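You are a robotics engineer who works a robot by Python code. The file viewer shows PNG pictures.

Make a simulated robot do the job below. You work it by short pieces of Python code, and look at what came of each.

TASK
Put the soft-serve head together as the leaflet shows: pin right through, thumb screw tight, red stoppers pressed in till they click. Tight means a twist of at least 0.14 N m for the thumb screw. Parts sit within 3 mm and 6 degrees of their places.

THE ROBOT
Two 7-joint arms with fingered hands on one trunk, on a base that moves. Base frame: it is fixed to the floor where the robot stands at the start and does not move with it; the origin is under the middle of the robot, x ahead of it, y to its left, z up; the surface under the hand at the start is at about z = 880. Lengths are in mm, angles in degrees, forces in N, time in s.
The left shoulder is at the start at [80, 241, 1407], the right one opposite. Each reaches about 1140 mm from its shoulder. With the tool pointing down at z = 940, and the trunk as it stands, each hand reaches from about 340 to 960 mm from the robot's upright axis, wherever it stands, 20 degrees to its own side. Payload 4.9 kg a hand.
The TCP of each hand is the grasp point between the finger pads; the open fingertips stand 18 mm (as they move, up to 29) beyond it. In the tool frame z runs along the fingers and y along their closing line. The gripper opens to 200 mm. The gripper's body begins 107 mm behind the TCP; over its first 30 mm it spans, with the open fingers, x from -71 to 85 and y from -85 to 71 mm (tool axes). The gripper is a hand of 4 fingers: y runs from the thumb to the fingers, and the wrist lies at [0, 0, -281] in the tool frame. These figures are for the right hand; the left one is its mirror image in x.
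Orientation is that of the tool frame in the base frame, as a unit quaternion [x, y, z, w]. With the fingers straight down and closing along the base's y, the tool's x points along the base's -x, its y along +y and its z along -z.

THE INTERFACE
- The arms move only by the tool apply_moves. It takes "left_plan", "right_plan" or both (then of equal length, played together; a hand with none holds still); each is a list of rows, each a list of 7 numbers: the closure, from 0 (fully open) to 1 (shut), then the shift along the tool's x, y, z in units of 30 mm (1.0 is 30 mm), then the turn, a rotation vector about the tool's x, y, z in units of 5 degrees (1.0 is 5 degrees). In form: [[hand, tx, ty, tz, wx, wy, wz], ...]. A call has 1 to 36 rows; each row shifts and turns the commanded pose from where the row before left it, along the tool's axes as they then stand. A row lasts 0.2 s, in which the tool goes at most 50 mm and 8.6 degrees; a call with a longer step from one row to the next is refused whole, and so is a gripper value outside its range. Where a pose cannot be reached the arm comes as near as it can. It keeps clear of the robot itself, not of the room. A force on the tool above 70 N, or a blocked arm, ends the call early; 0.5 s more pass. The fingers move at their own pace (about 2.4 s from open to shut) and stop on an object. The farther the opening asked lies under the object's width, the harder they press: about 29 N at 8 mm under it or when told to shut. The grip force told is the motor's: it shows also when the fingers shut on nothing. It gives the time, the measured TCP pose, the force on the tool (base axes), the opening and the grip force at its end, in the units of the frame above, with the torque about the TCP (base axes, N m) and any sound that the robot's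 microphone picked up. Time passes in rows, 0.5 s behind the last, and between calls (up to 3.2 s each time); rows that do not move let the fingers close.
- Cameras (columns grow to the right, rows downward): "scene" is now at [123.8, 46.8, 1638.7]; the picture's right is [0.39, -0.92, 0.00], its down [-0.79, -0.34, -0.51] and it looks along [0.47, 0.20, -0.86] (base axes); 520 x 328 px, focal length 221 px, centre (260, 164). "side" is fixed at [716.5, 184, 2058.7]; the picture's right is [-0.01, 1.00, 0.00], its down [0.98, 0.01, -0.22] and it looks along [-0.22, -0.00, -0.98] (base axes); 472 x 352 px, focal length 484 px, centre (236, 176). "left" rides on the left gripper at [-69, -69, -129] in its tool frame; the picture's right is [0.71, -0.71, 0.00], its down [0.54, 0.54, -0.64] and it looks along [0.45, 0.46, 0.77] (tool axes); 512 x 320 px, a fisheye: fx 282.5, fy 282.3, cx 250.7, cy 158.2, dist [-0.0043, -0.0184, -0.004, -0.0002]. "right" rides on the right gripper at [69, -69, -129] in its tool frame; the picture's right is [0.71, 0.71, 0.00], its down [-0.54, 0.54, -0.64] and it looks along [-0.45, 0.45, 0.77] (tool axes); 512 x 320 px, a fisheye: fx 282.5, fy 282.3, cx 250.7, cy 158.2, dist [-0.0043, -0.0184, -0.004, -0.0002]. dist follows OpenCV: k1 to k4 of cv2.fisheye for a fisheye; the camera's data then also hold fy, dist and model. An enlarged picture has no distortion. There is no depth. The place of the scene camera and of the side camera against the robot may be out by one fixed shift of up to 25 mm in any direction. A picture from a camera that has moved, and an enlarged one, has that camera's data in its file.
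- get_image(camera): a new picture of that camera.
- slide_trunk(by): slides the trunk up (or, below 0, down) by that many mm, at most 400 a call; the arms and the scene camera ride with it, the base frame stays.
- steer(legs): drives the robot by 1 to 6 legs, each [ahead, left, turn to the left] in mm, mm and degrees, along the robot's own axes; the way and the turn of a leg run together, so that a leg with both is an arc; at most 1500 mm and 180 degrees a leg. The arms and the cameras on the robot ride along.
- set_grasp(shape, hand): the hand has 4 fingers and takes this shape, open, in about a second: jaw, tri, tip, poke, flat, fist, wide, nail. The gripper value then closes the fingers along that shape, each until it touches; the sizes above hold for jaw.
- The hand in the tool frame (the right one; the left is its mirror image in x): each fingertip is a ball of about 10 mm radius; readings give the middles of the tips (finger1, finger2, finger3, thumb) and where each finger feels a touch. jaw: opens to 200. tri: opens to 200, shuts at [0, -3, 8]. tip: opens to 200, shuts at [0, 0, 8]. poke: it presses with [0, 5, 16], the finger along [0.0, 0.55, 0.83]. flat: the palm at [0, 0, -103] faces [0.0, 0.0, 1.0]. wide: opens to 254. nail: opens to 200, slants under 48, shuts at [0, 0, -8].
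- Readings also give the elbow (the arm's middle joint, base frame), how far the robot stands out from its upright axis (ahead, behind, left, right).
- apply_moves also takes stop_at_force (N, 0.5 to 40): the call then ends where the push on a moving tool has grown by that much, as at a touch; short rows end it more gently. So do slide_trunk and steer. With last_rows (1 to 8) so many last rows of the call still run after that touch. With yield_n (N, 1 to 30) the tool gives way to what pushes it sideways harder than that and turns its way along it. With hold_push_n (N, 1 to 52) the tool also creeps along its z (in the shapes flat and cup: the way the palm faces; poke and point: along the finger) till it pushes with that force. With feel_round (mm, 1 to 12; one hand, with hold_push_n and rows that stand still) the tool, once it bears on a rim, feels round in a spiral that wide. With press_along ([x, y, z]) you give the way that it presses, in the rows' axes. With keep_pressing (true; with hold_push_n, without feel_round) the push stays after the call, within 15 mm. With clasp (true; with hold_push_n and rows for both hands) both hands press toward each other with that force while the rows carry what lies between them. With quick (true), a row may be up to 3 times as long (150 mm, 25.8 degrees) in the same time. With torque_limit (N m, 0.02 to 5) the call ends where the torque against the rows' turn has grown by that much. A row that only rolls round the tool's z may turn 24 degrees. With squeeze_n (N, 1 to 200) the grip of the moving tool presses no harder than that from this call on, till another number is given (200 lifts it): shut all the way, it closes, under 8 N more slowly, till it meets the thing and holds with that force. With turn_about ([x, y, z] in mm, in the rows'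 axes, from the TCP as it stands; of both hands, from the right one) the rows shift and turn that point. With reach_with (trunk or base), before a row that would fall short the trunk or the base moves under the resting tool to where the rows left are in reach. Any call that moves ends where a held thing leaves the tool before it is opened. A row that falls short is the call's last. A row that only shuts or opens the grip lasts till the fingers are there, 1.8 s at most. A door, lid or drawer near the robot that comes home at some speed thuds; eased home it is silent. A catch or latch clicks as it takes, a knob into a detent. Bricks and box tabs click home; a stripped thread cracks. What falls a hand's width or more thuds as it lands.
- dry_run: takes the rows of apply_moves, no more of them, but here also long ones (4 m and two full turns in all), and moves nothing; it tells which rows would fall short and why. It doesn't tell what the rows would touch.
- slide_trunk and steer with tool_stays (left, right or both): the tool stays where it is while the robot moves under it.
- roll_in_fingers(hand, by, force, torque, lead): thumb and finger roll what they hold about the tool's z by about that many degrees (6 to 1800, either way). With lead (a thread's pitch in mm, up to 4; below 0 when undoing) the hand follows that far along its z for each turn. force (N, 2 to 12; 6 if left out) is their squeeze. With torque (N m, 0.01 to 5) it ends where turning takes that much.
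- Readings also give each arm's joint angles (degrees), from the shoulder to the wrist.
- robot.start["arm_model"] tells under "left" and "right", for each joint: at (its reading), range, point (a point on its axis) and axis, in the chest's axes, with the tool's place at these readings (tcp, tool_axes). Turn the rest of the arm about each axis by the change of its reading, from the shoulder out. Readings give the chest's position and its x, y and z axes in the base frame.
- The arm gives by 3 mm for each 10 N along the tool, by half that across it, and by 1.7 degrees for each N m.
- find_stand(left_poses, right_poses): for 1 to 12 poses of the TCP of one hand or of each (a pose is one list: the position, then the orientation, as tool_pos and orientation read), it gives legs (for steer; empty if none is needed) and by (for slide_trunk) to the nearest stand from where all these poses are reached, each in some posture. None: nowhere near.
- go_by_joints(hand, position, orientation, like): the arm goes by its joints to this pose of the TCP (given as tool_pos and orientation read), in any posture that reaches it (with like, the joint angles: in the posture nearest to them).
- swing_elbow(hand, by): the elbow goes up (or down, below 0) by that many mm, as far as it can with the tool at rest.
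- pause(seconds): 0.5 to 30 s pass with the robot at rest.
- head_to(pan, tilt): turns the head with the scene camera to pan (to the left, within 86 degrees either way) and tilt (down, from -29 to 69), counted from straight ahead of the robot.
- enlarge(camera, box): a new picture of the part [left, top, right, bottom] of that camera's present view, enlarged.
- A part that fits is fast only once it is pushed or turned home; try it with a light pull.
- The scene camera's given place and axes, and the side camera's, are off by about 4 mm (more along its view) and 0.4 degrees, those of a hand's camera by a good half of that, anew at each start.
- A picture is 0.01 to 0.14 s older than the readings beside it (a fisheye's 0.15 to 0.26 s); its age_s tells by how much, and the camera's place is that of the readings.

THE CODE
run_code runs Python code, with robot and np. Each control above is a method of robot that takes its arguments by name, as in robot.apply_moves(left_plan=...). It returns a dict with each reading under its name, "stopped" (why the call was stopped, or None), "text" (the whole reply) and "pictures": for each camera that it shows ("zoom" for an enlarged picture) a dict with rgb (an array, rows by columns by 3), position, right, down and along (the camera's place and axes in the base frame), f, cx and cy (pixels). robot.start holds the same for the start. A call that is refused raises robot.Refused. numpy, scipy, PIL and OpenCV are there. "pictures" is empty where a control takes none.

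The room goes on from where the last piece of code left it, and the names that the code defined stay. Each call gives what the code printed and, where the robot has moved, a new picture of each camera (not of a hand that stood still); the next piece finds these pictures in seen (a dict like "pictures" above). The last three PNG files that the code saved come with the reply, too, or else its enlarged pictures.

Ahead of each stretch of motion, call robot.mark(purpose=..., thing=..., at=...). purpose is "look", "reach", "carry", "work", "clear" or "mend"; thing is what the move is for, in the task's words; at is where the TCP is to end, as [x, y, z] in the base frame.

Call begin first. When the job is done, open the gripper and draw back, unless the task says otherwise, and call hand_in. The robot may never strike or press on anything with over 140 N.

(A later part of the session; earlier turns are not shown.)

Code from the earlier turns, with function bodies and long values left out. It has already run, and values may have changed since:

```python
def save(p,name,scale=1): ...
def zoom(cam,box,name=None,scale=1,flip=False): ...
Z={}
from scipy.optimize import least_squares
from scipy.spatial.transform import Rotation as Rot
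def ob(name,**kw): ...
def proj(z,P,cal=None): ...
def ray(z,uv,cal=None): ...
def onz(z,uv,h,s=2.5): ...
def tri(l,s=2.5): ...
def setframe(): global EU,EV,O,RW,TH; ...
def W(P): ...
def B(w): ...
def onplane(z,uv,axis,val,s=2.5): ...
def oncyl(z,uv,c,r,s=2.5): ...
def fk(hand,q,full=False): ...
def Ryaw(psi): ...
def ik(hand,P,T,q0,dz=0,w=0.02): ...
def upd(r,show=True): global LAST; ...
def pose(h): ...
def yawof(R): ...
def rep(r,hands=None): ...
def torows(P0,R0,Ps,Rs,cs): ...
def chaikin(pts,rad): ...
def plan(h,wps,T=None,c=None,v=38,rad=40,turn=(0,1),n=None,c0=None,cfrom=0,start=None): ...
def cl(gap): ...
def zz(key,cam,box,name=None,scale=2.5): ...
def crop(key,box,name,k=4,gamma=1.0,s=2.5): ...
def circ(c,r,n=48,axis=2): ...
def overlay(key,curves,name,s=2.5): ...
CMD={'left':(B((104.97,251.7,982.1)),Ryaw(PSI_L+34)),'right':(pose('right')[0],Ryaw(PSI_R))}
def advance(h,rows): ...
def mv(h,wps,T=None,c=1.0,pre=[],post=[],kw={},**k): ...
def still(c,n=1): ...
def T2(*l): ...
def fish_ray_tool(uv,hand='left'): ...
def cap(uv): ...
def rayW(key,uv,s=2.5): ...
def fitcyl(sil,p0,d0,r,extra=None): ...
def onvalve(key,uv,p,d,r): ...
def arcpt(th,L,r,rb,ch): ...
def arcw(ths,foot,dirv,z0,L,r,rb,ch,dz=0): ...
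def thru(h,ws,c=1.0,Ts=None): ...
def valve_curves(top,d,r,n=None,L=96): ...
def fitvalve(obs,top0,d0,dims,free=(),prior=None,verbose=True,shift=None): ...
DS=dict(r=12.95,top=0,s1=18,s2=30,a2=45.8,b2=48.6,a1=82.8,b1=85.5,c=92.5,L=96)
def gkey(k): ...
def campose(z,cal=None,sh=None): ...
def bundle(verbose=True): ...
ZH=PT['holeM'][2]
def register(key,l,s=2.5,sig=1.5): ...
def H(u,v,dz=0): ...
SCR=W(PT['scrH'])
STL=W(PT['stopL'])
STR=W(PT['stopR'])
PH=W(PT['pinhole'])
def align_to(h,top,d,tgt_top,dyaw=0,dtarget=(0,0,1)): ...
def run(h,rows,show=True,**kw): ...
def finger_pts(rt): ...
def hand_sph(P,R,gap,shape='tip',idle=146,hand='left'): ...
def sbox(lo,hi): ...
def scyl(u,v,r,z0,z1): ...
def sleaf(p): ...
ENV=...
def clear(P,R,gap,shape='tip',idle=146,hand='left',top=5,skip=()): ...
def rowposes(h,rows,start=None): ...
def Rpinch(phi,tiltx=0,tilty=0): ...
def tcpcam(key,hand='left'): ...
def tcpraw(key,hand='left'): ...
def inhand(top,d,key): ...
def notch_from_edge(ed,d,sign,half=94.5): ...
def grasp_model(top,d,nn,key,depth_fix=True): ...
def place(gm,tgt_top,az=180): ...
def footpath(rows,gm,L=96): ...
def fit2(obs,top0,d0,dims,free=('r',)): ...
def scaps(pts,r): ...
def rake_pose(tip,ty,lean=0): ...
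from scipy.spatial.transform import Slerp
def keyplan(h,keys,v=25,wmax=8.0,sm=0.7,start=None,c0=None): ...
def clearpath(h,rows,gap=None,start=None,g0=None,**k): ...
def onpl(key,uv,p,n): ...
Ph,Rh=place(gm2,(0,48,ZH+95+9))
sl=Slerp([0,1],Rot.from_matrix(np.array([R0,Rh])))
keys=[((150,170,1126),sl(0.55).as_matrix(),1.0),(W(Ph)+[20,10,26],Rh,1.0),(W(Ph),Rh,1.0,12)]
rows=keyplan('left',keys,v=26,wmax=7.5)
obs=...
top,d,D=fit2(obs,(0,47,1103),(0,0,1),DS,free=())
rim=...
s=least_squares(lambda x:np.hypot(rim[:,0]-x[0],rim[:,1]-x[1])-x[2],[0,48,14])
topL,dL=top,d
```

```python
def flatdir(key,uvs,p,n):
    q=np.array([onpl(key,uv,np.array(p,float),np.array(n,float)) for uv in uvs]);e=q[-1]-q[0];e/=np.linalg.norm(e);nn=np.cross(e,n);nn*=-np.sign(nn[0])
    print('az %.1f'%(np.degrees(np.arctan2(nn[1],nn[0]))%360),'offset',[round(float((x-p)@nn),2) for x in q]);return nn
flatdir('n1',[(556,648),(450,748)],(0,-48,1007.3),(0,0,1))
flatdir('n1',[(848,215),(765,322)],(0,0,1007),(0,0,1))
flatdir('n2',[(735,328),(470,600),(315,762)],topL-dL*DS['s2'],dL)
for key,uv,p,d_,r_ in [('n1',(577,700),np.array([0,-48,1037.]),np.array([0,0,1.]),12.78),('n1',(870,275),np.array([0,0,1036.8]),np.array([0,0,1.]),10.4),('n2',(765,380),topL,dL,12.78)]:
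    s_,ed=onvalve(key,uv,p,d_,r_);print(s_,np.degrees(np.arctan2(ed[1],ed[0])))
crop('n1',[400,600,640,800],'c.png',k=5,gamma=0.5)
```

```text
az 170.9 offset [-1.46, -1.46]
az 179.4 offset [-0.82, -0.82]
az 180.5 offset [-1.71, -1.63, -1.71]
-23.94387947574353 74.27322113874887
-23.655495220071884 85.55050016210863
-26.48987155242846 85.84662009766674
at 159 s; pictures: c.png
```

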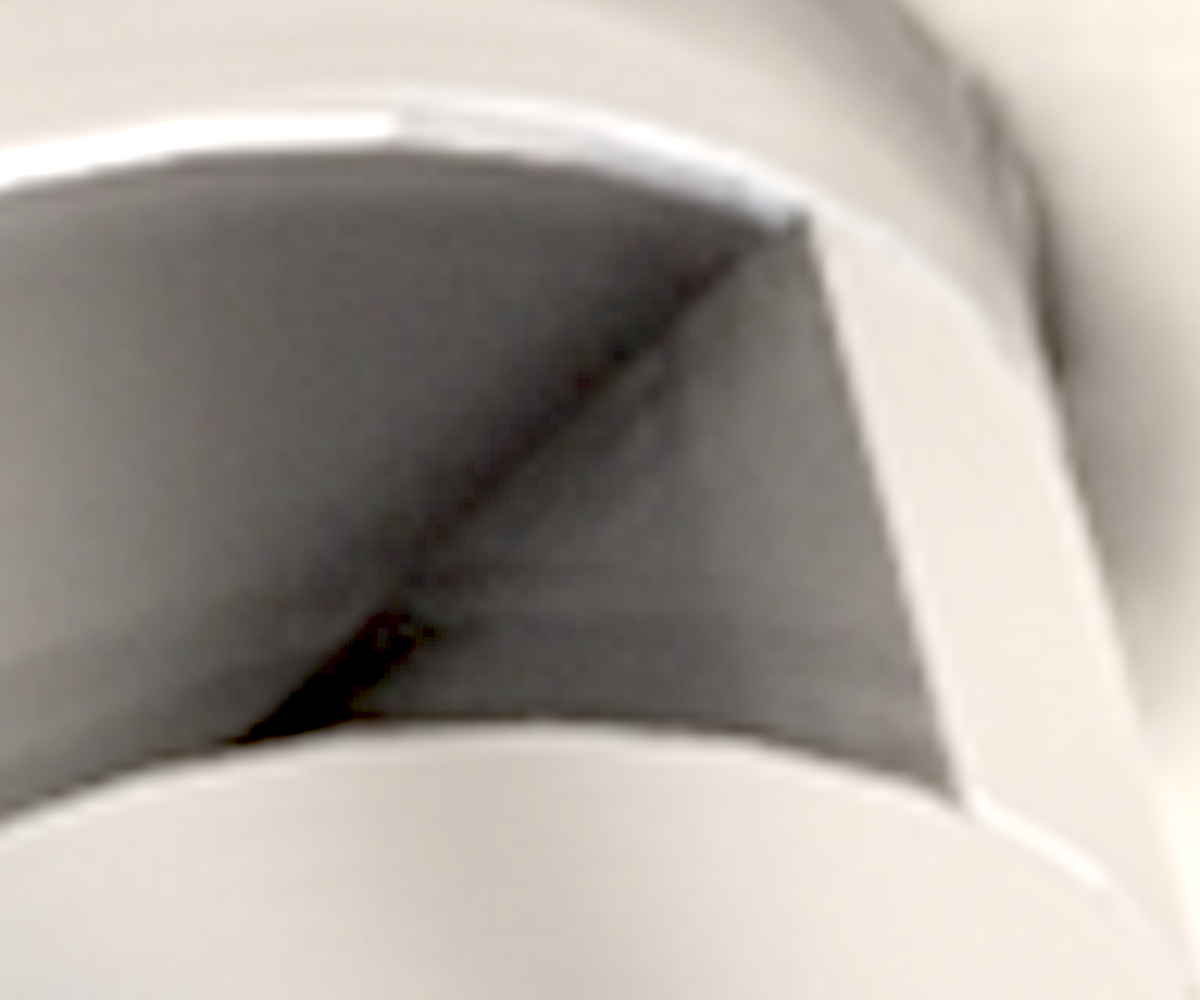

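```python
w1,R1=align_to('left',topL,dL,(0.3,47.9,1101.5),-0.5)
print(w1)
wend=w1+[0,0,1052-1101.5]
robot.mark(purpose='carry',thing='silver valve into the left bore',at=[float(x) for x in B(wend)])
ws=[w1]+[w1+[0,0,-z] for z in (2,5,8,12,16,21,26,31,36,41,46,49.5)]
rows=thru('left',ws,c=1.0,Ts=[R1]*len(ws))
print(robot.dry_run(left_plan=rows)['text'][:200])
r=run('left',rows,stop_at_force=4)
zz('s2m','left',[130,0,350,220],'s2m.png')
```

```text
[  -6.34   50.16 1101.78]
every row is in reach
left fingertips at the last pose, as now bent (base frame): [[399.0, 199.0, 988.0], [502.0, 211.0, 1043.0], [590.0, 261.0, 1103.0], [490.0, 248.0, 1043.0]]
t 162.7 stopped: None
left W [  -7.04   50.64 1052.5 ] yaw -161.54 zax [28.31 -2.68] F [-0.31 -0.19 -2.4 ] T [-0.02 -0.    0.  ] gap 16.8 grip 12.4
left_touch: [-, [0.1, 12.9, 8.8], -, [1.0, -12.8, 9.1]]
left joints allow a turn about the tool's z of: [230.0, -210.0]
cmd [  -6.34   50.16 1052.28]
at 163 s; pictures: scene, left, side, s2m.png
```

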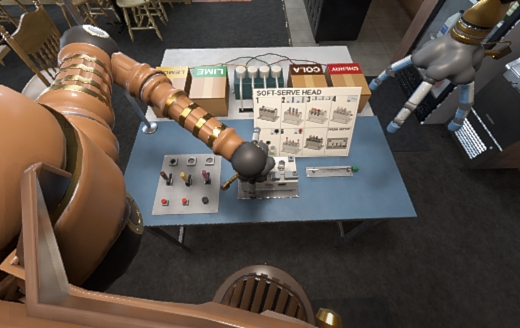

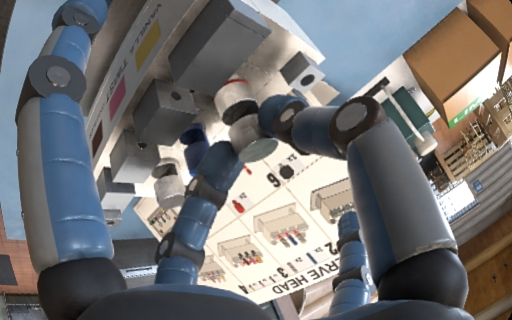

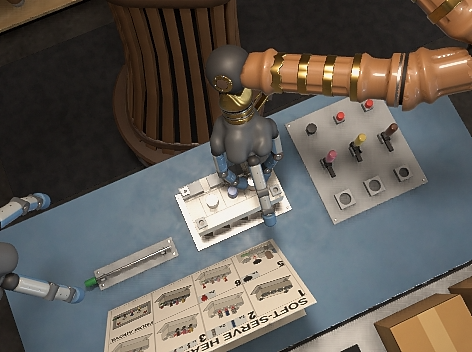

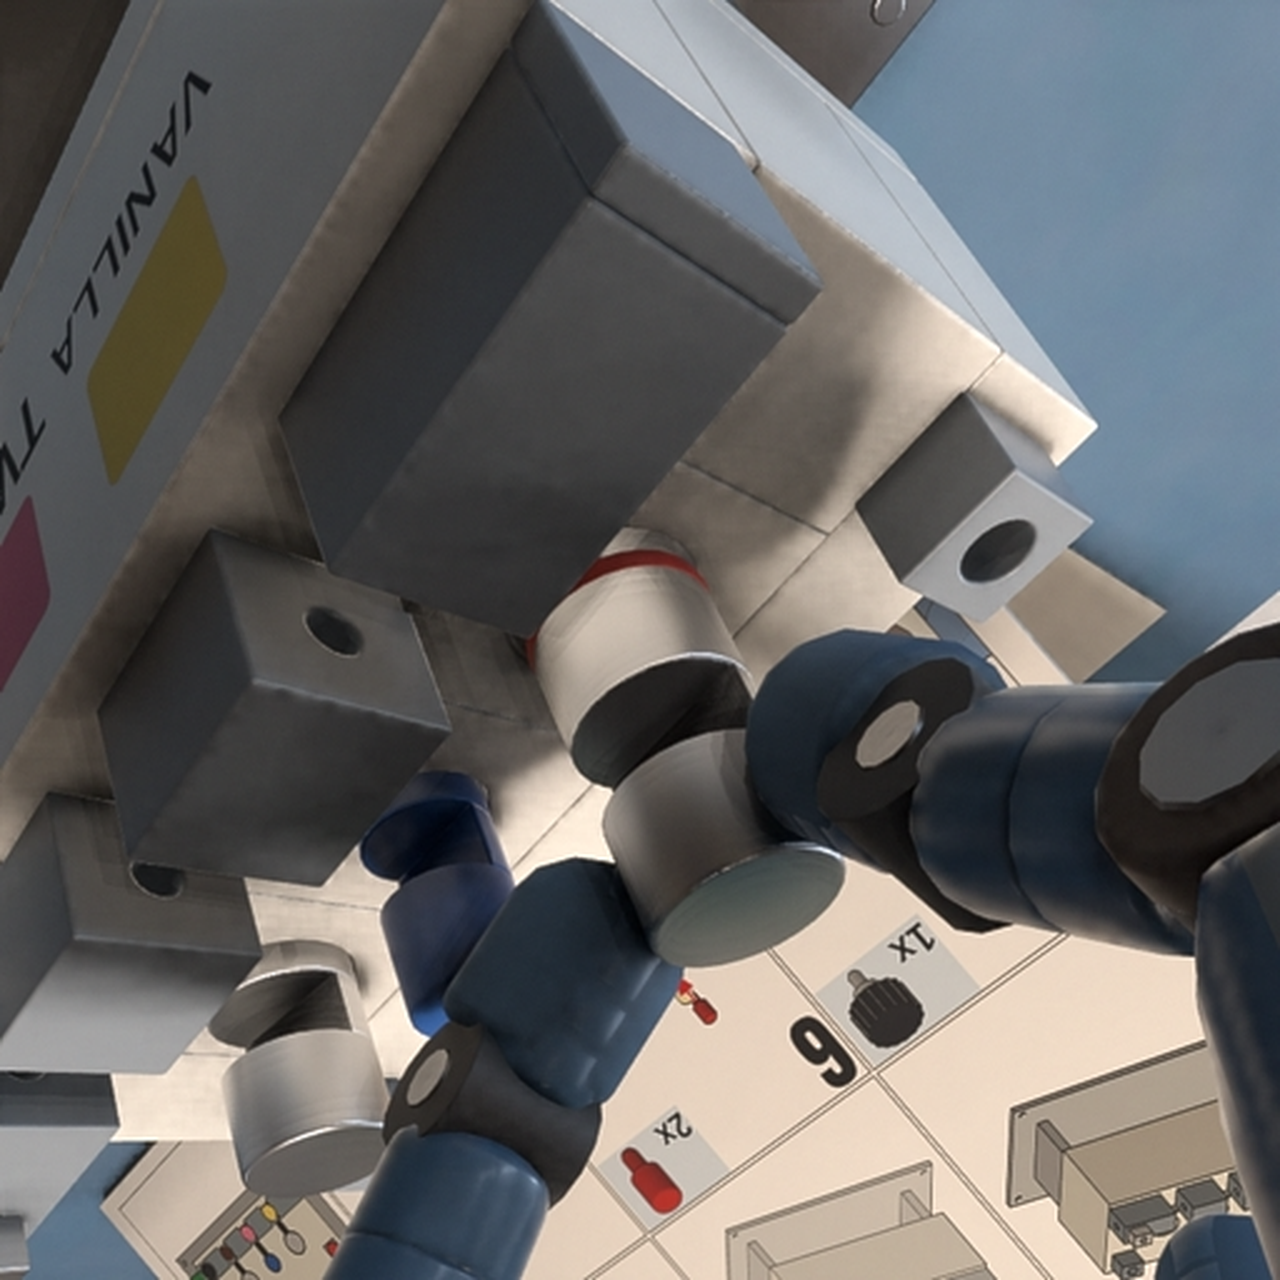

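```python
ENV['vL']=scyl(0,48,12.8,1000,1037)
w0=W(CMD['left'][0]);R0=CMD['left'][1]
robot.mark(purpose='clear',thing='silver valve (left)',at=[float(x) for x in B(w0+[0,0,20])])
r=run('left',still(cl(30),3),show=False)
robot.mark(purpose='mend',thing='right silver valve (turn its notch to the front)',at=[float(x) for x in B((0,-48,1062))])
Rt=Rpinch(-50)
sl=Slerp([0,1],Rot.from_matrix(np.array([R0,Rt])))
keys=[(w0+[-2,0,22],R0,cl(30),12),((-2,0,1078),sl(0.55).as_matrix(),cl(36)),((0,-48,1062),Rt,cl(36),15)]
rows=keyplan('left',keys,v=22,wmax=7.5)
print(len(rows),clearpath('left',rows))
print(clear(B((0,-48,1040)),Rpinch(-50),36),clear(B((0,-48,1040)),Rpinch(-40),36),clear(B((0,-48,1040)),Rpinch(-40),20,idle=130))
t_=robot.dry_run(left_plan=rows)['text'];print(t_[:200])
if 'every row' in t_:
    r=run('left',rows)
    zz('s1a','left',[150,0,390,220],'s1a.png')
```

```text
12 [(3.9, 'vL', 0, 0), (7.1, 'blue', 0, 0), (11.2, 'vR', 0, 10), (19.4, 'lugs', 1, 11), (26.3, 'stR', 0, 11), (26.6, 'stL', 1, 0)]
[(1.0, 'lugs', 1), (4.0, 'vR', 0), (6.2, 'stR', 0), (9.5, 'blue', 1), (19.3, 'head', 0)] [(-1.6, 'lugs', 1), (4.0, 'vR', 0), (7.5, 'stR', 0), (14.9, 'blue', 1), (19.3, 'head', 0)] [(-4.0, 'vR', 0), (3.3, 'lugs', 1), (12.4, 'stR', 0), (15.4, 'blue', 1), (19.3, 'head', 0)]
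every row is in reach
left fingertips at the last pose, as now bent (base frame): [[477.0, 14.0, 1069.0], [561.0, 132.0, 1052.0], [601.0, 274.0, 1074.0], [515.0, 153.0, 1052.0]]
t 167.4 stopped: None
left W [   0.14  -48.13 1059.1 ] yaw -115.42 zax [0.23 0.03] F [-0.38  0.61 -0.9 ] T [ 0.06  0.04 -0.01] gap 36.3 grip 0.0
left joints allow a turn about the tool's z of: [230.0, -130.0]
cmd [   0.  -48. 1062.]
at 167 s; pictures: scene, left, side, s1a.png
```

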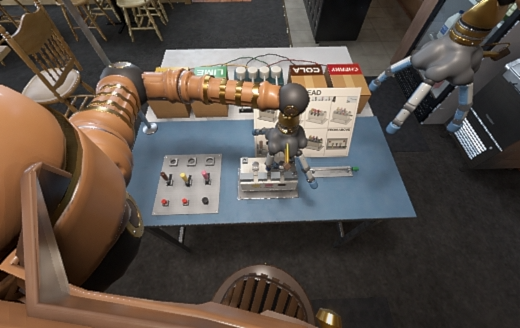

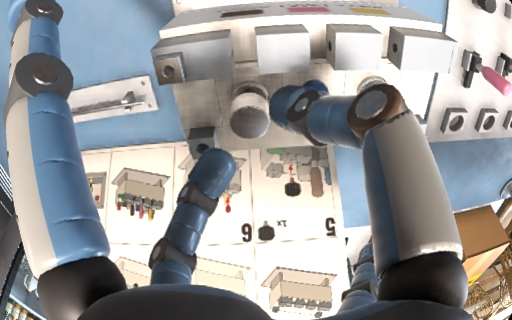

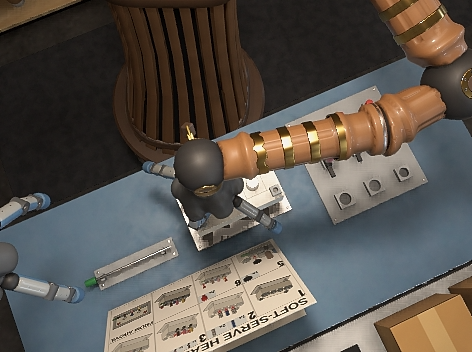

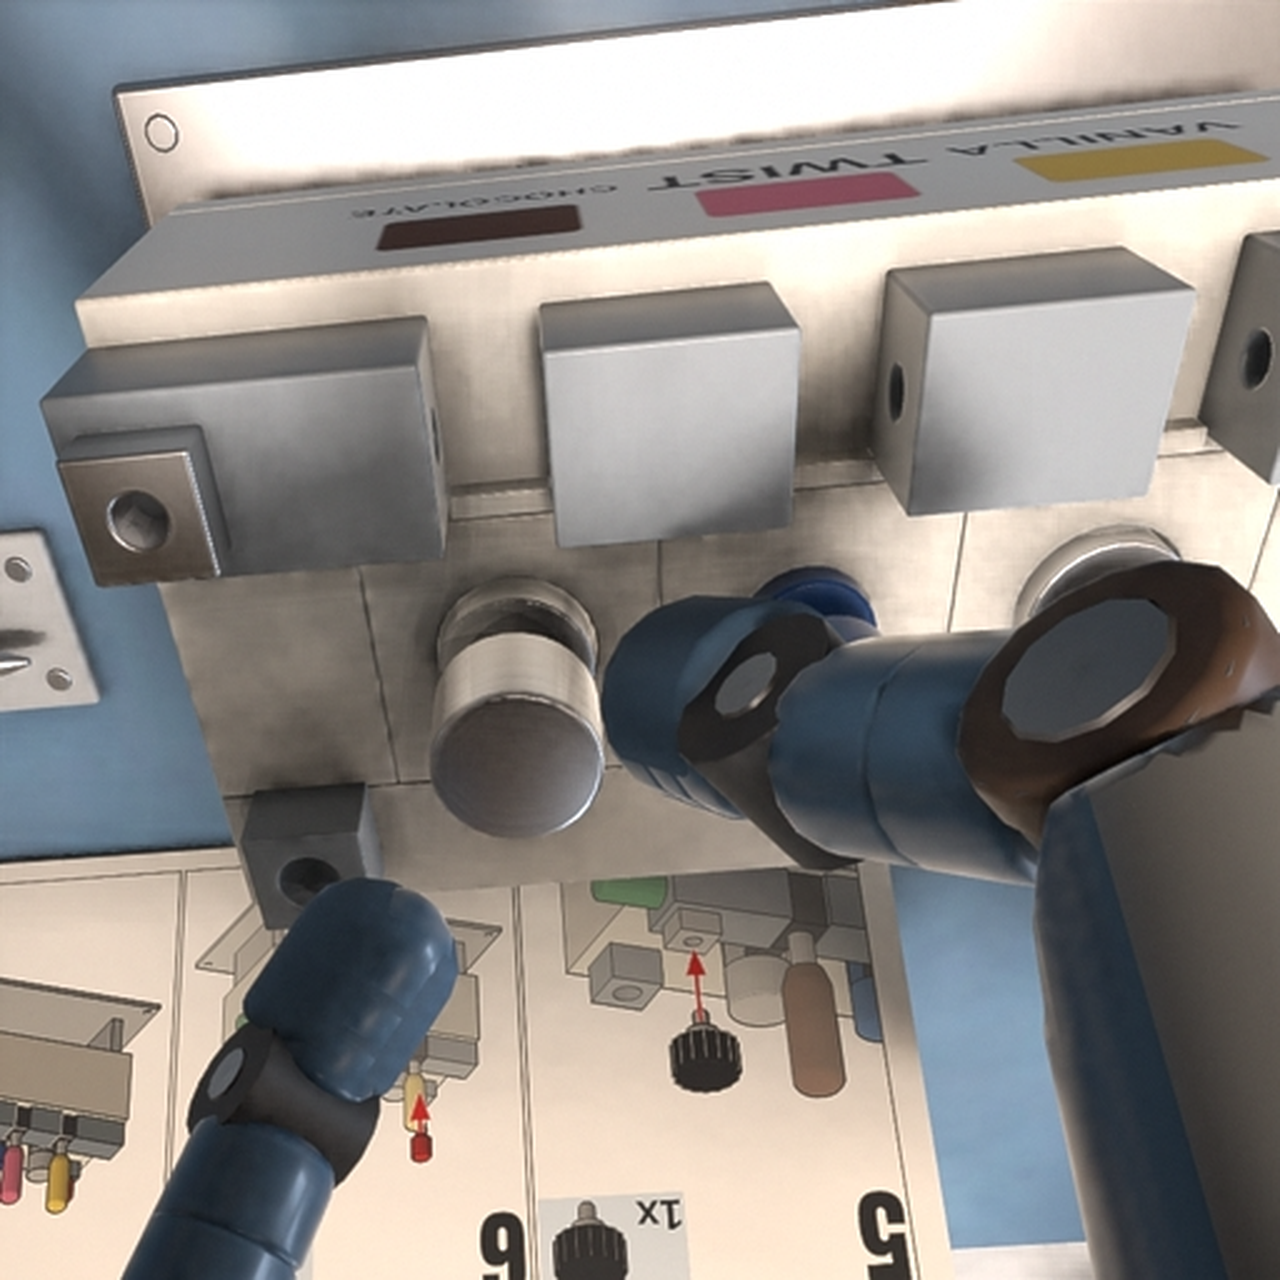

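```python
register('s1a',[(SCR,(140,521)),((-53.5,-56,1025.3),(420,362)),((-28.3,-56,1025.3),(441,555)),((-53.5,-40,1025.3),(543,350)),((-28.3,-40,1025.3),(560,547)),((-53.5,-8,1025.3),(800,327)),((-28.3,-8,1025.3),(789,527)),((-53.5,8,1025.3),(932,313)),((-28.3,8,1025.3),(908,515)),((-53.5,40,1025.3),(1195,291)),((-28.3,40,1025.3),(1146,495)),((0,-48,1037),(518,765))])
print(tcpcam('s1a'),W(CMD['left'][0]))
for ph,g in [(-60,33),(-55,33),(-50,33),(-50,31)]:
    print(ph,g,clear(B((0,-48,1040.5)),Rpinch(ph),g)[:4])
overlay('s1a',[circ((0,-48,1037),12.8),circ((0,-48,ZH),13.8)],'o.png')
```

```text
s1a shift [-0.14 -0.09 -0.75] maxres 0.64
[  -0.5   -48.17 1060.98] [   0.  -48. 1062.]
-60 33 [(2.5, 'vR', 0), (4.8, 'blue', 1), (5.4, 'lugs', 1), (7.8, 'stR', 0)]
-55 33 [(2.5, 'vR', 0), (3.7, 'lugs', 1), (7.3, 'blue', 1), (7.4, 'stR', 0)]
-50 33 [(2.1, 'lugs', 1), (2.5, 'vR', 0), (7.4, 'stR', 0), (9.8, 'blue', 1)]
-50 31 [(1.5, 'vR', 0), (2.7, 'lugs', 1), (8.1, 'stR', 0), (10.0, 'blue', 1)]
at 167 s; pictures: o.png
```

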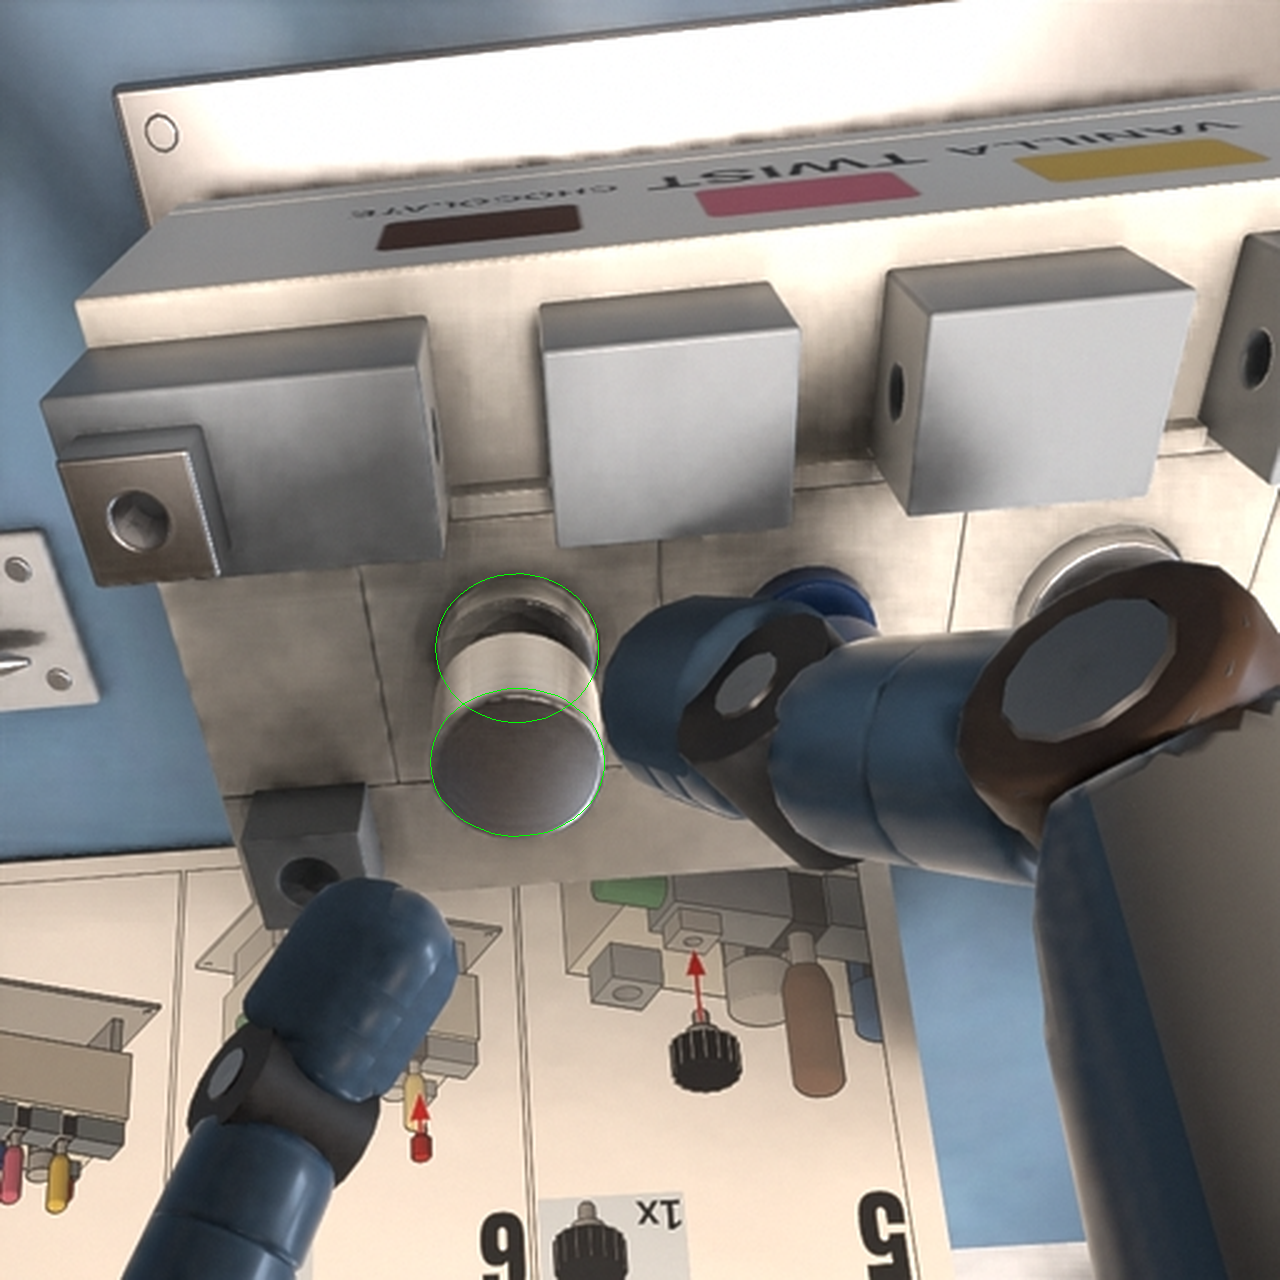

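```python
zz('rb','right',[235,170,285,225],'rb.png')
tgt=(0.5,-47.9,1041.3)
robot.mark(purpose='mend',thing='right silver valve (turn its notch to the front)',at=[float(x) for x in B(tgt)])
rows=plan('left',[tgt],Rpinch(-57),cl(33),v=8,start=CMD['left'],turn=(0,0.6))
r=run('left',rows+still(cl(33),1)+still(1.0,2),squeeze_n=4)
rows=thru('left',[tgt]*3,c=1.0,Ts=[Rpinch(-54),Rpinch(-50),Rpinch(-47.5)])
r=run('left',rows+still(1.0,1))
zz('ra','right',[235,170,285,225],'ra.png')
zz('s1b','left',[150,0,390,220],'s1b.png')
```

```text
t 170.0 stopped: None
left W [   0.45  -47.94 1039.4 ] yaw -122.26 zax [-0.01  0.11] F [0.08 0.18 0.1 ] T [-0.01  0.02 -0.03] gap 22.3 grip 3.8
left_mean force: [-0.03, -0.15, 0.0]
left_touch: [-, [-0.8, 12.9, 8.6], -, [-0.5, -12.8, 7.5]]
right_mean force: [0.1, -0.09, 0.06]
left joints allow a turn about the tool's z of: [220.0, -140.0]
cmd [   0.5  -47.9 1041.3]
t 171.2 stopped: None
left W [  -1.05  -48.58 1037.7 ] yaw -113.00 zax [0.08 0.24] F [ 0.17  0.14 -0.2 ] T [0.01 0.02 0.01] gap 22.3 grip 3.9
left_touch: [-, [-0.8, 13.6, 8.1], -, [0.4, -12.5, 7.4]]
left joints allow a turn about the tool's z of: [230.0, -130.0]
cmd [   0.5  -47.9 1041.3]
at 171 s; pictures: scene, left, side, rb.png, ra.png, s1b.png
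```

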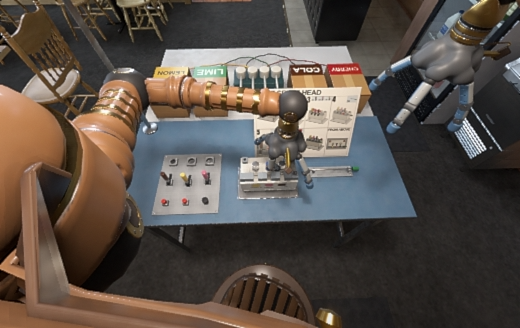

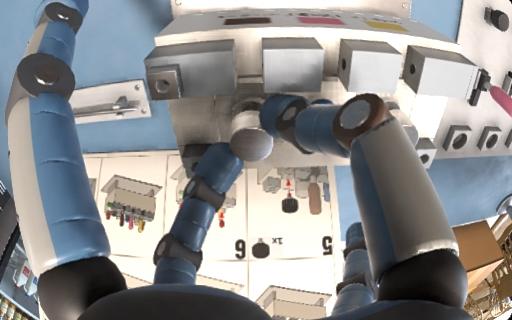

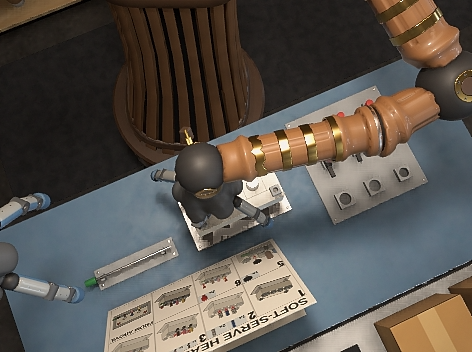

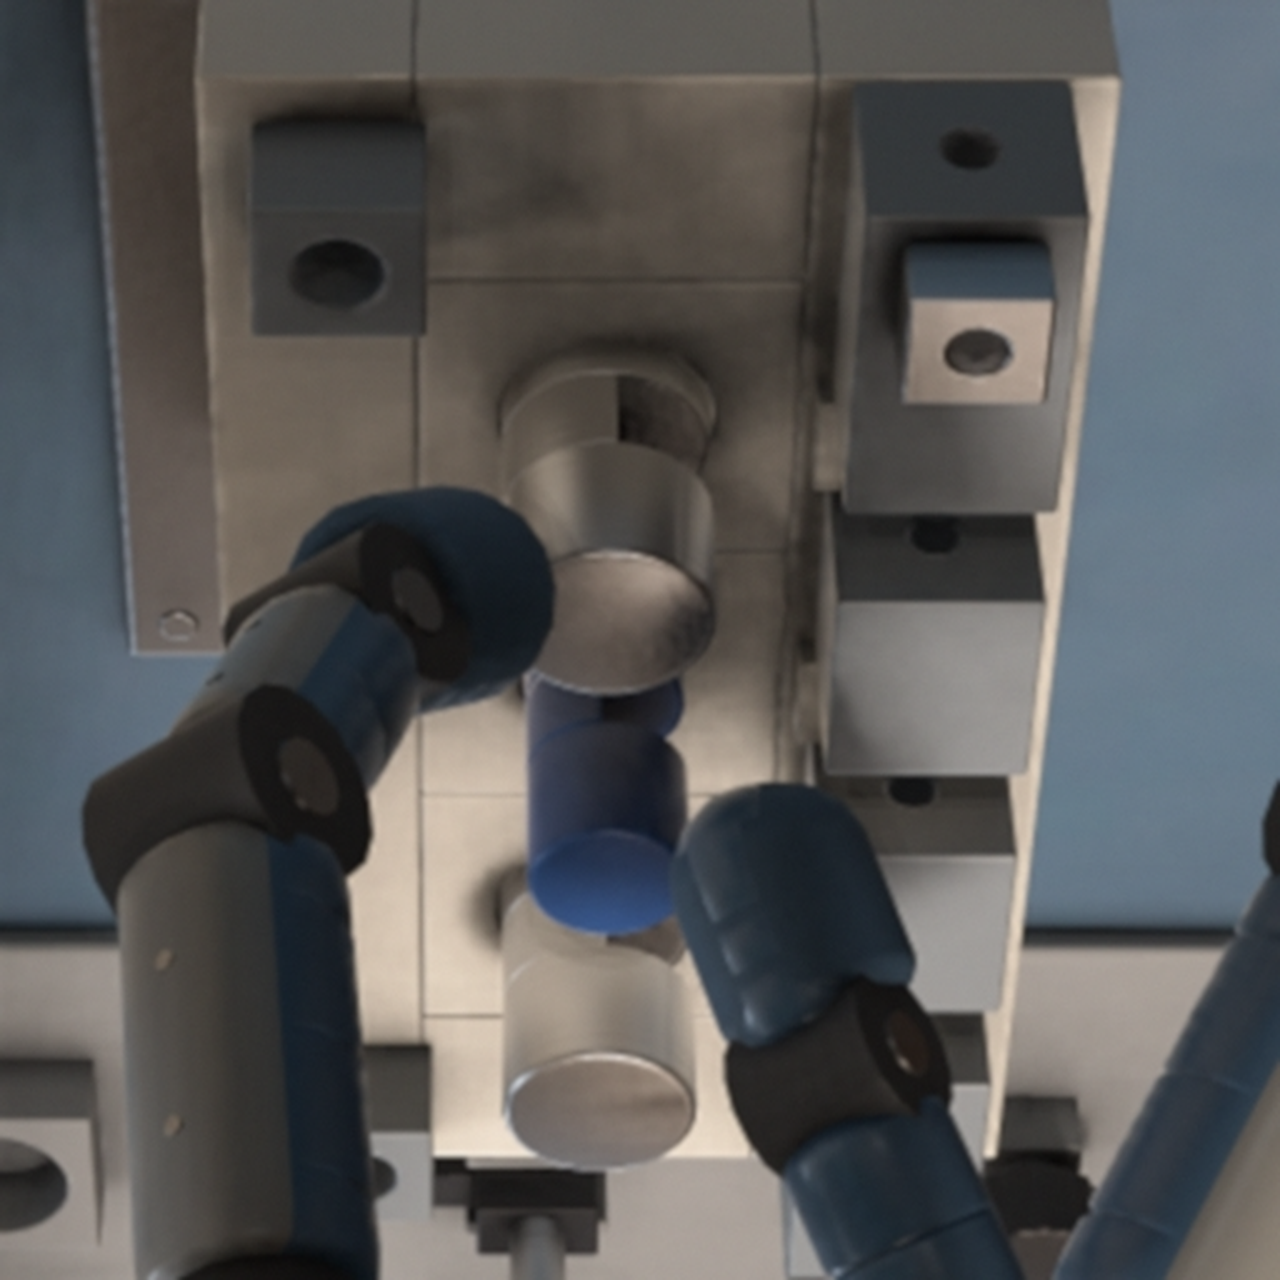

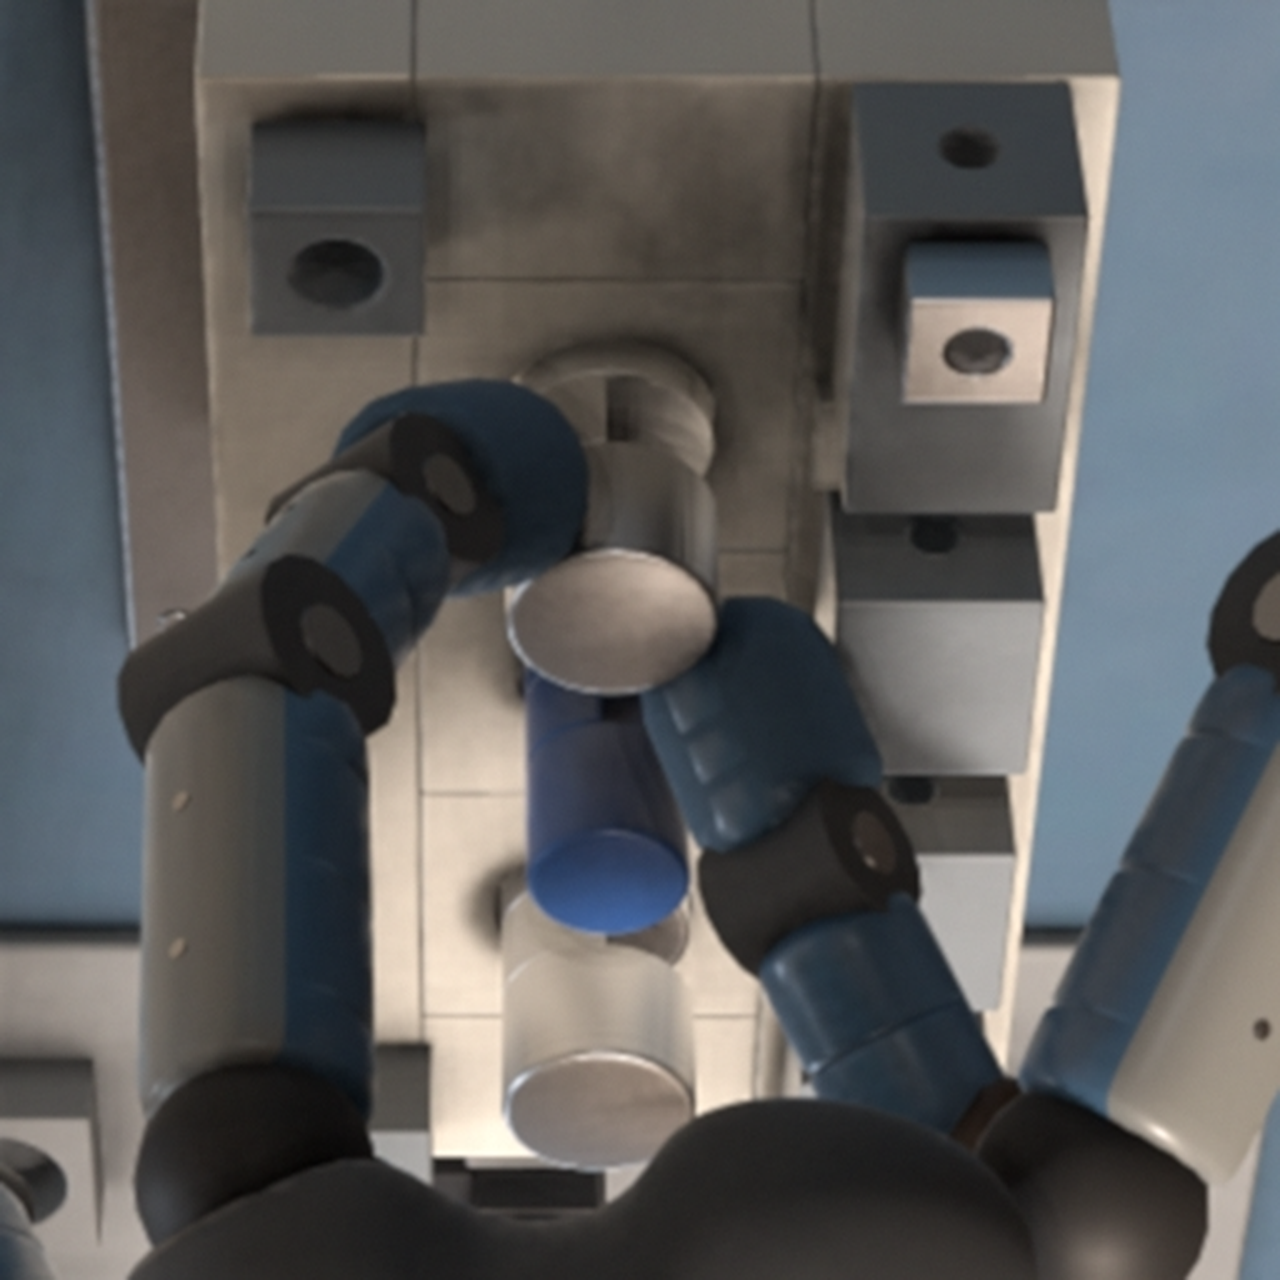

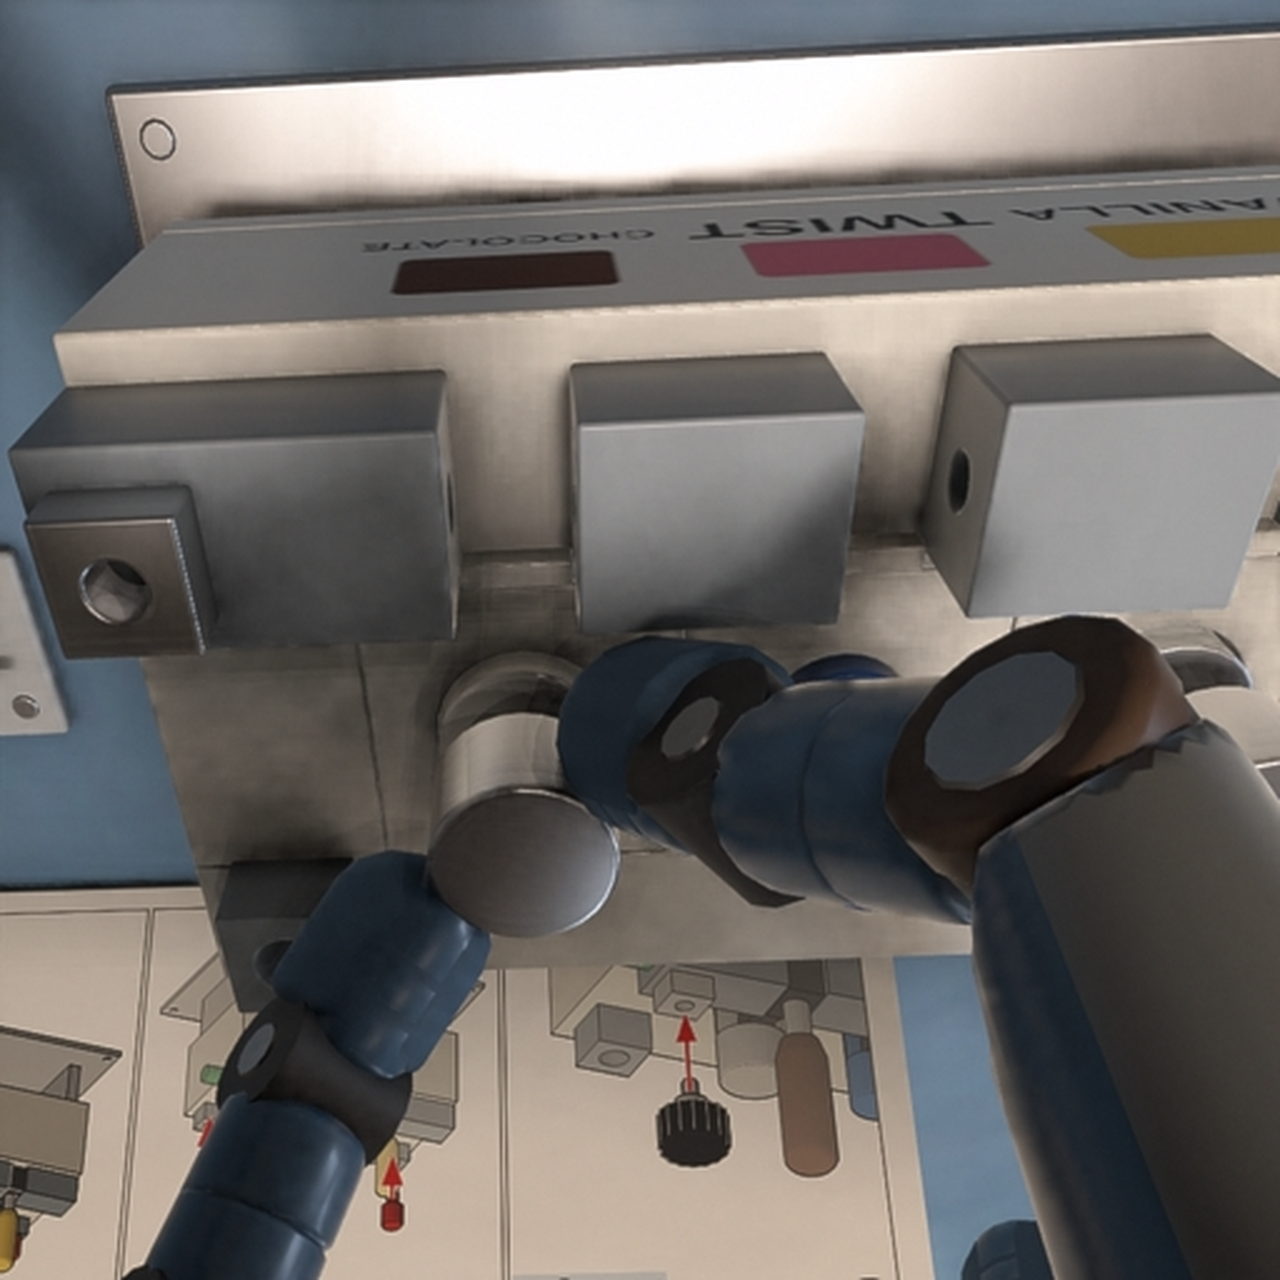

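```python
def regR(key,dx=0,dy=0):
    register(key,[(SCR,(976+dx,352+dy)),(STR,(336+dx,273+dy)),(PH,(968+dx,149+dy)),(H(49.5,-105),(199+dx,76+dy)),(H(-59,-105),(1120+dx,76+dy)),((-53.5,-40,1025.3),(1042+dx,601+dy)),((-28.3,-40,1025.3),(838+dx,600+dy))])
regR('ra');regR('rb',1,1)
crop('ra',[480,330,740,700],'c1.png',k=3.2,gamma=0.8)
crop('ra',[480,860,740,1190],'c2.png',k=3.6,gamma=1.6)
overlay('ra',[circ((0,-48,1037),12.8),circ((0,-48,1007.3),12.8),circ((0,48,1037),12.8),circ((0,48,1007.3),12.8),circ((0,0,1036.8),10.4)],'o.png')
```

```text
ra shift [-0.39  0.42  0.02] maxres 0.75
rb shift [-0.2   0.22 -0.19] maxres 0.75
at 171 s; pictures: c1.png, c2.png, o.png
```

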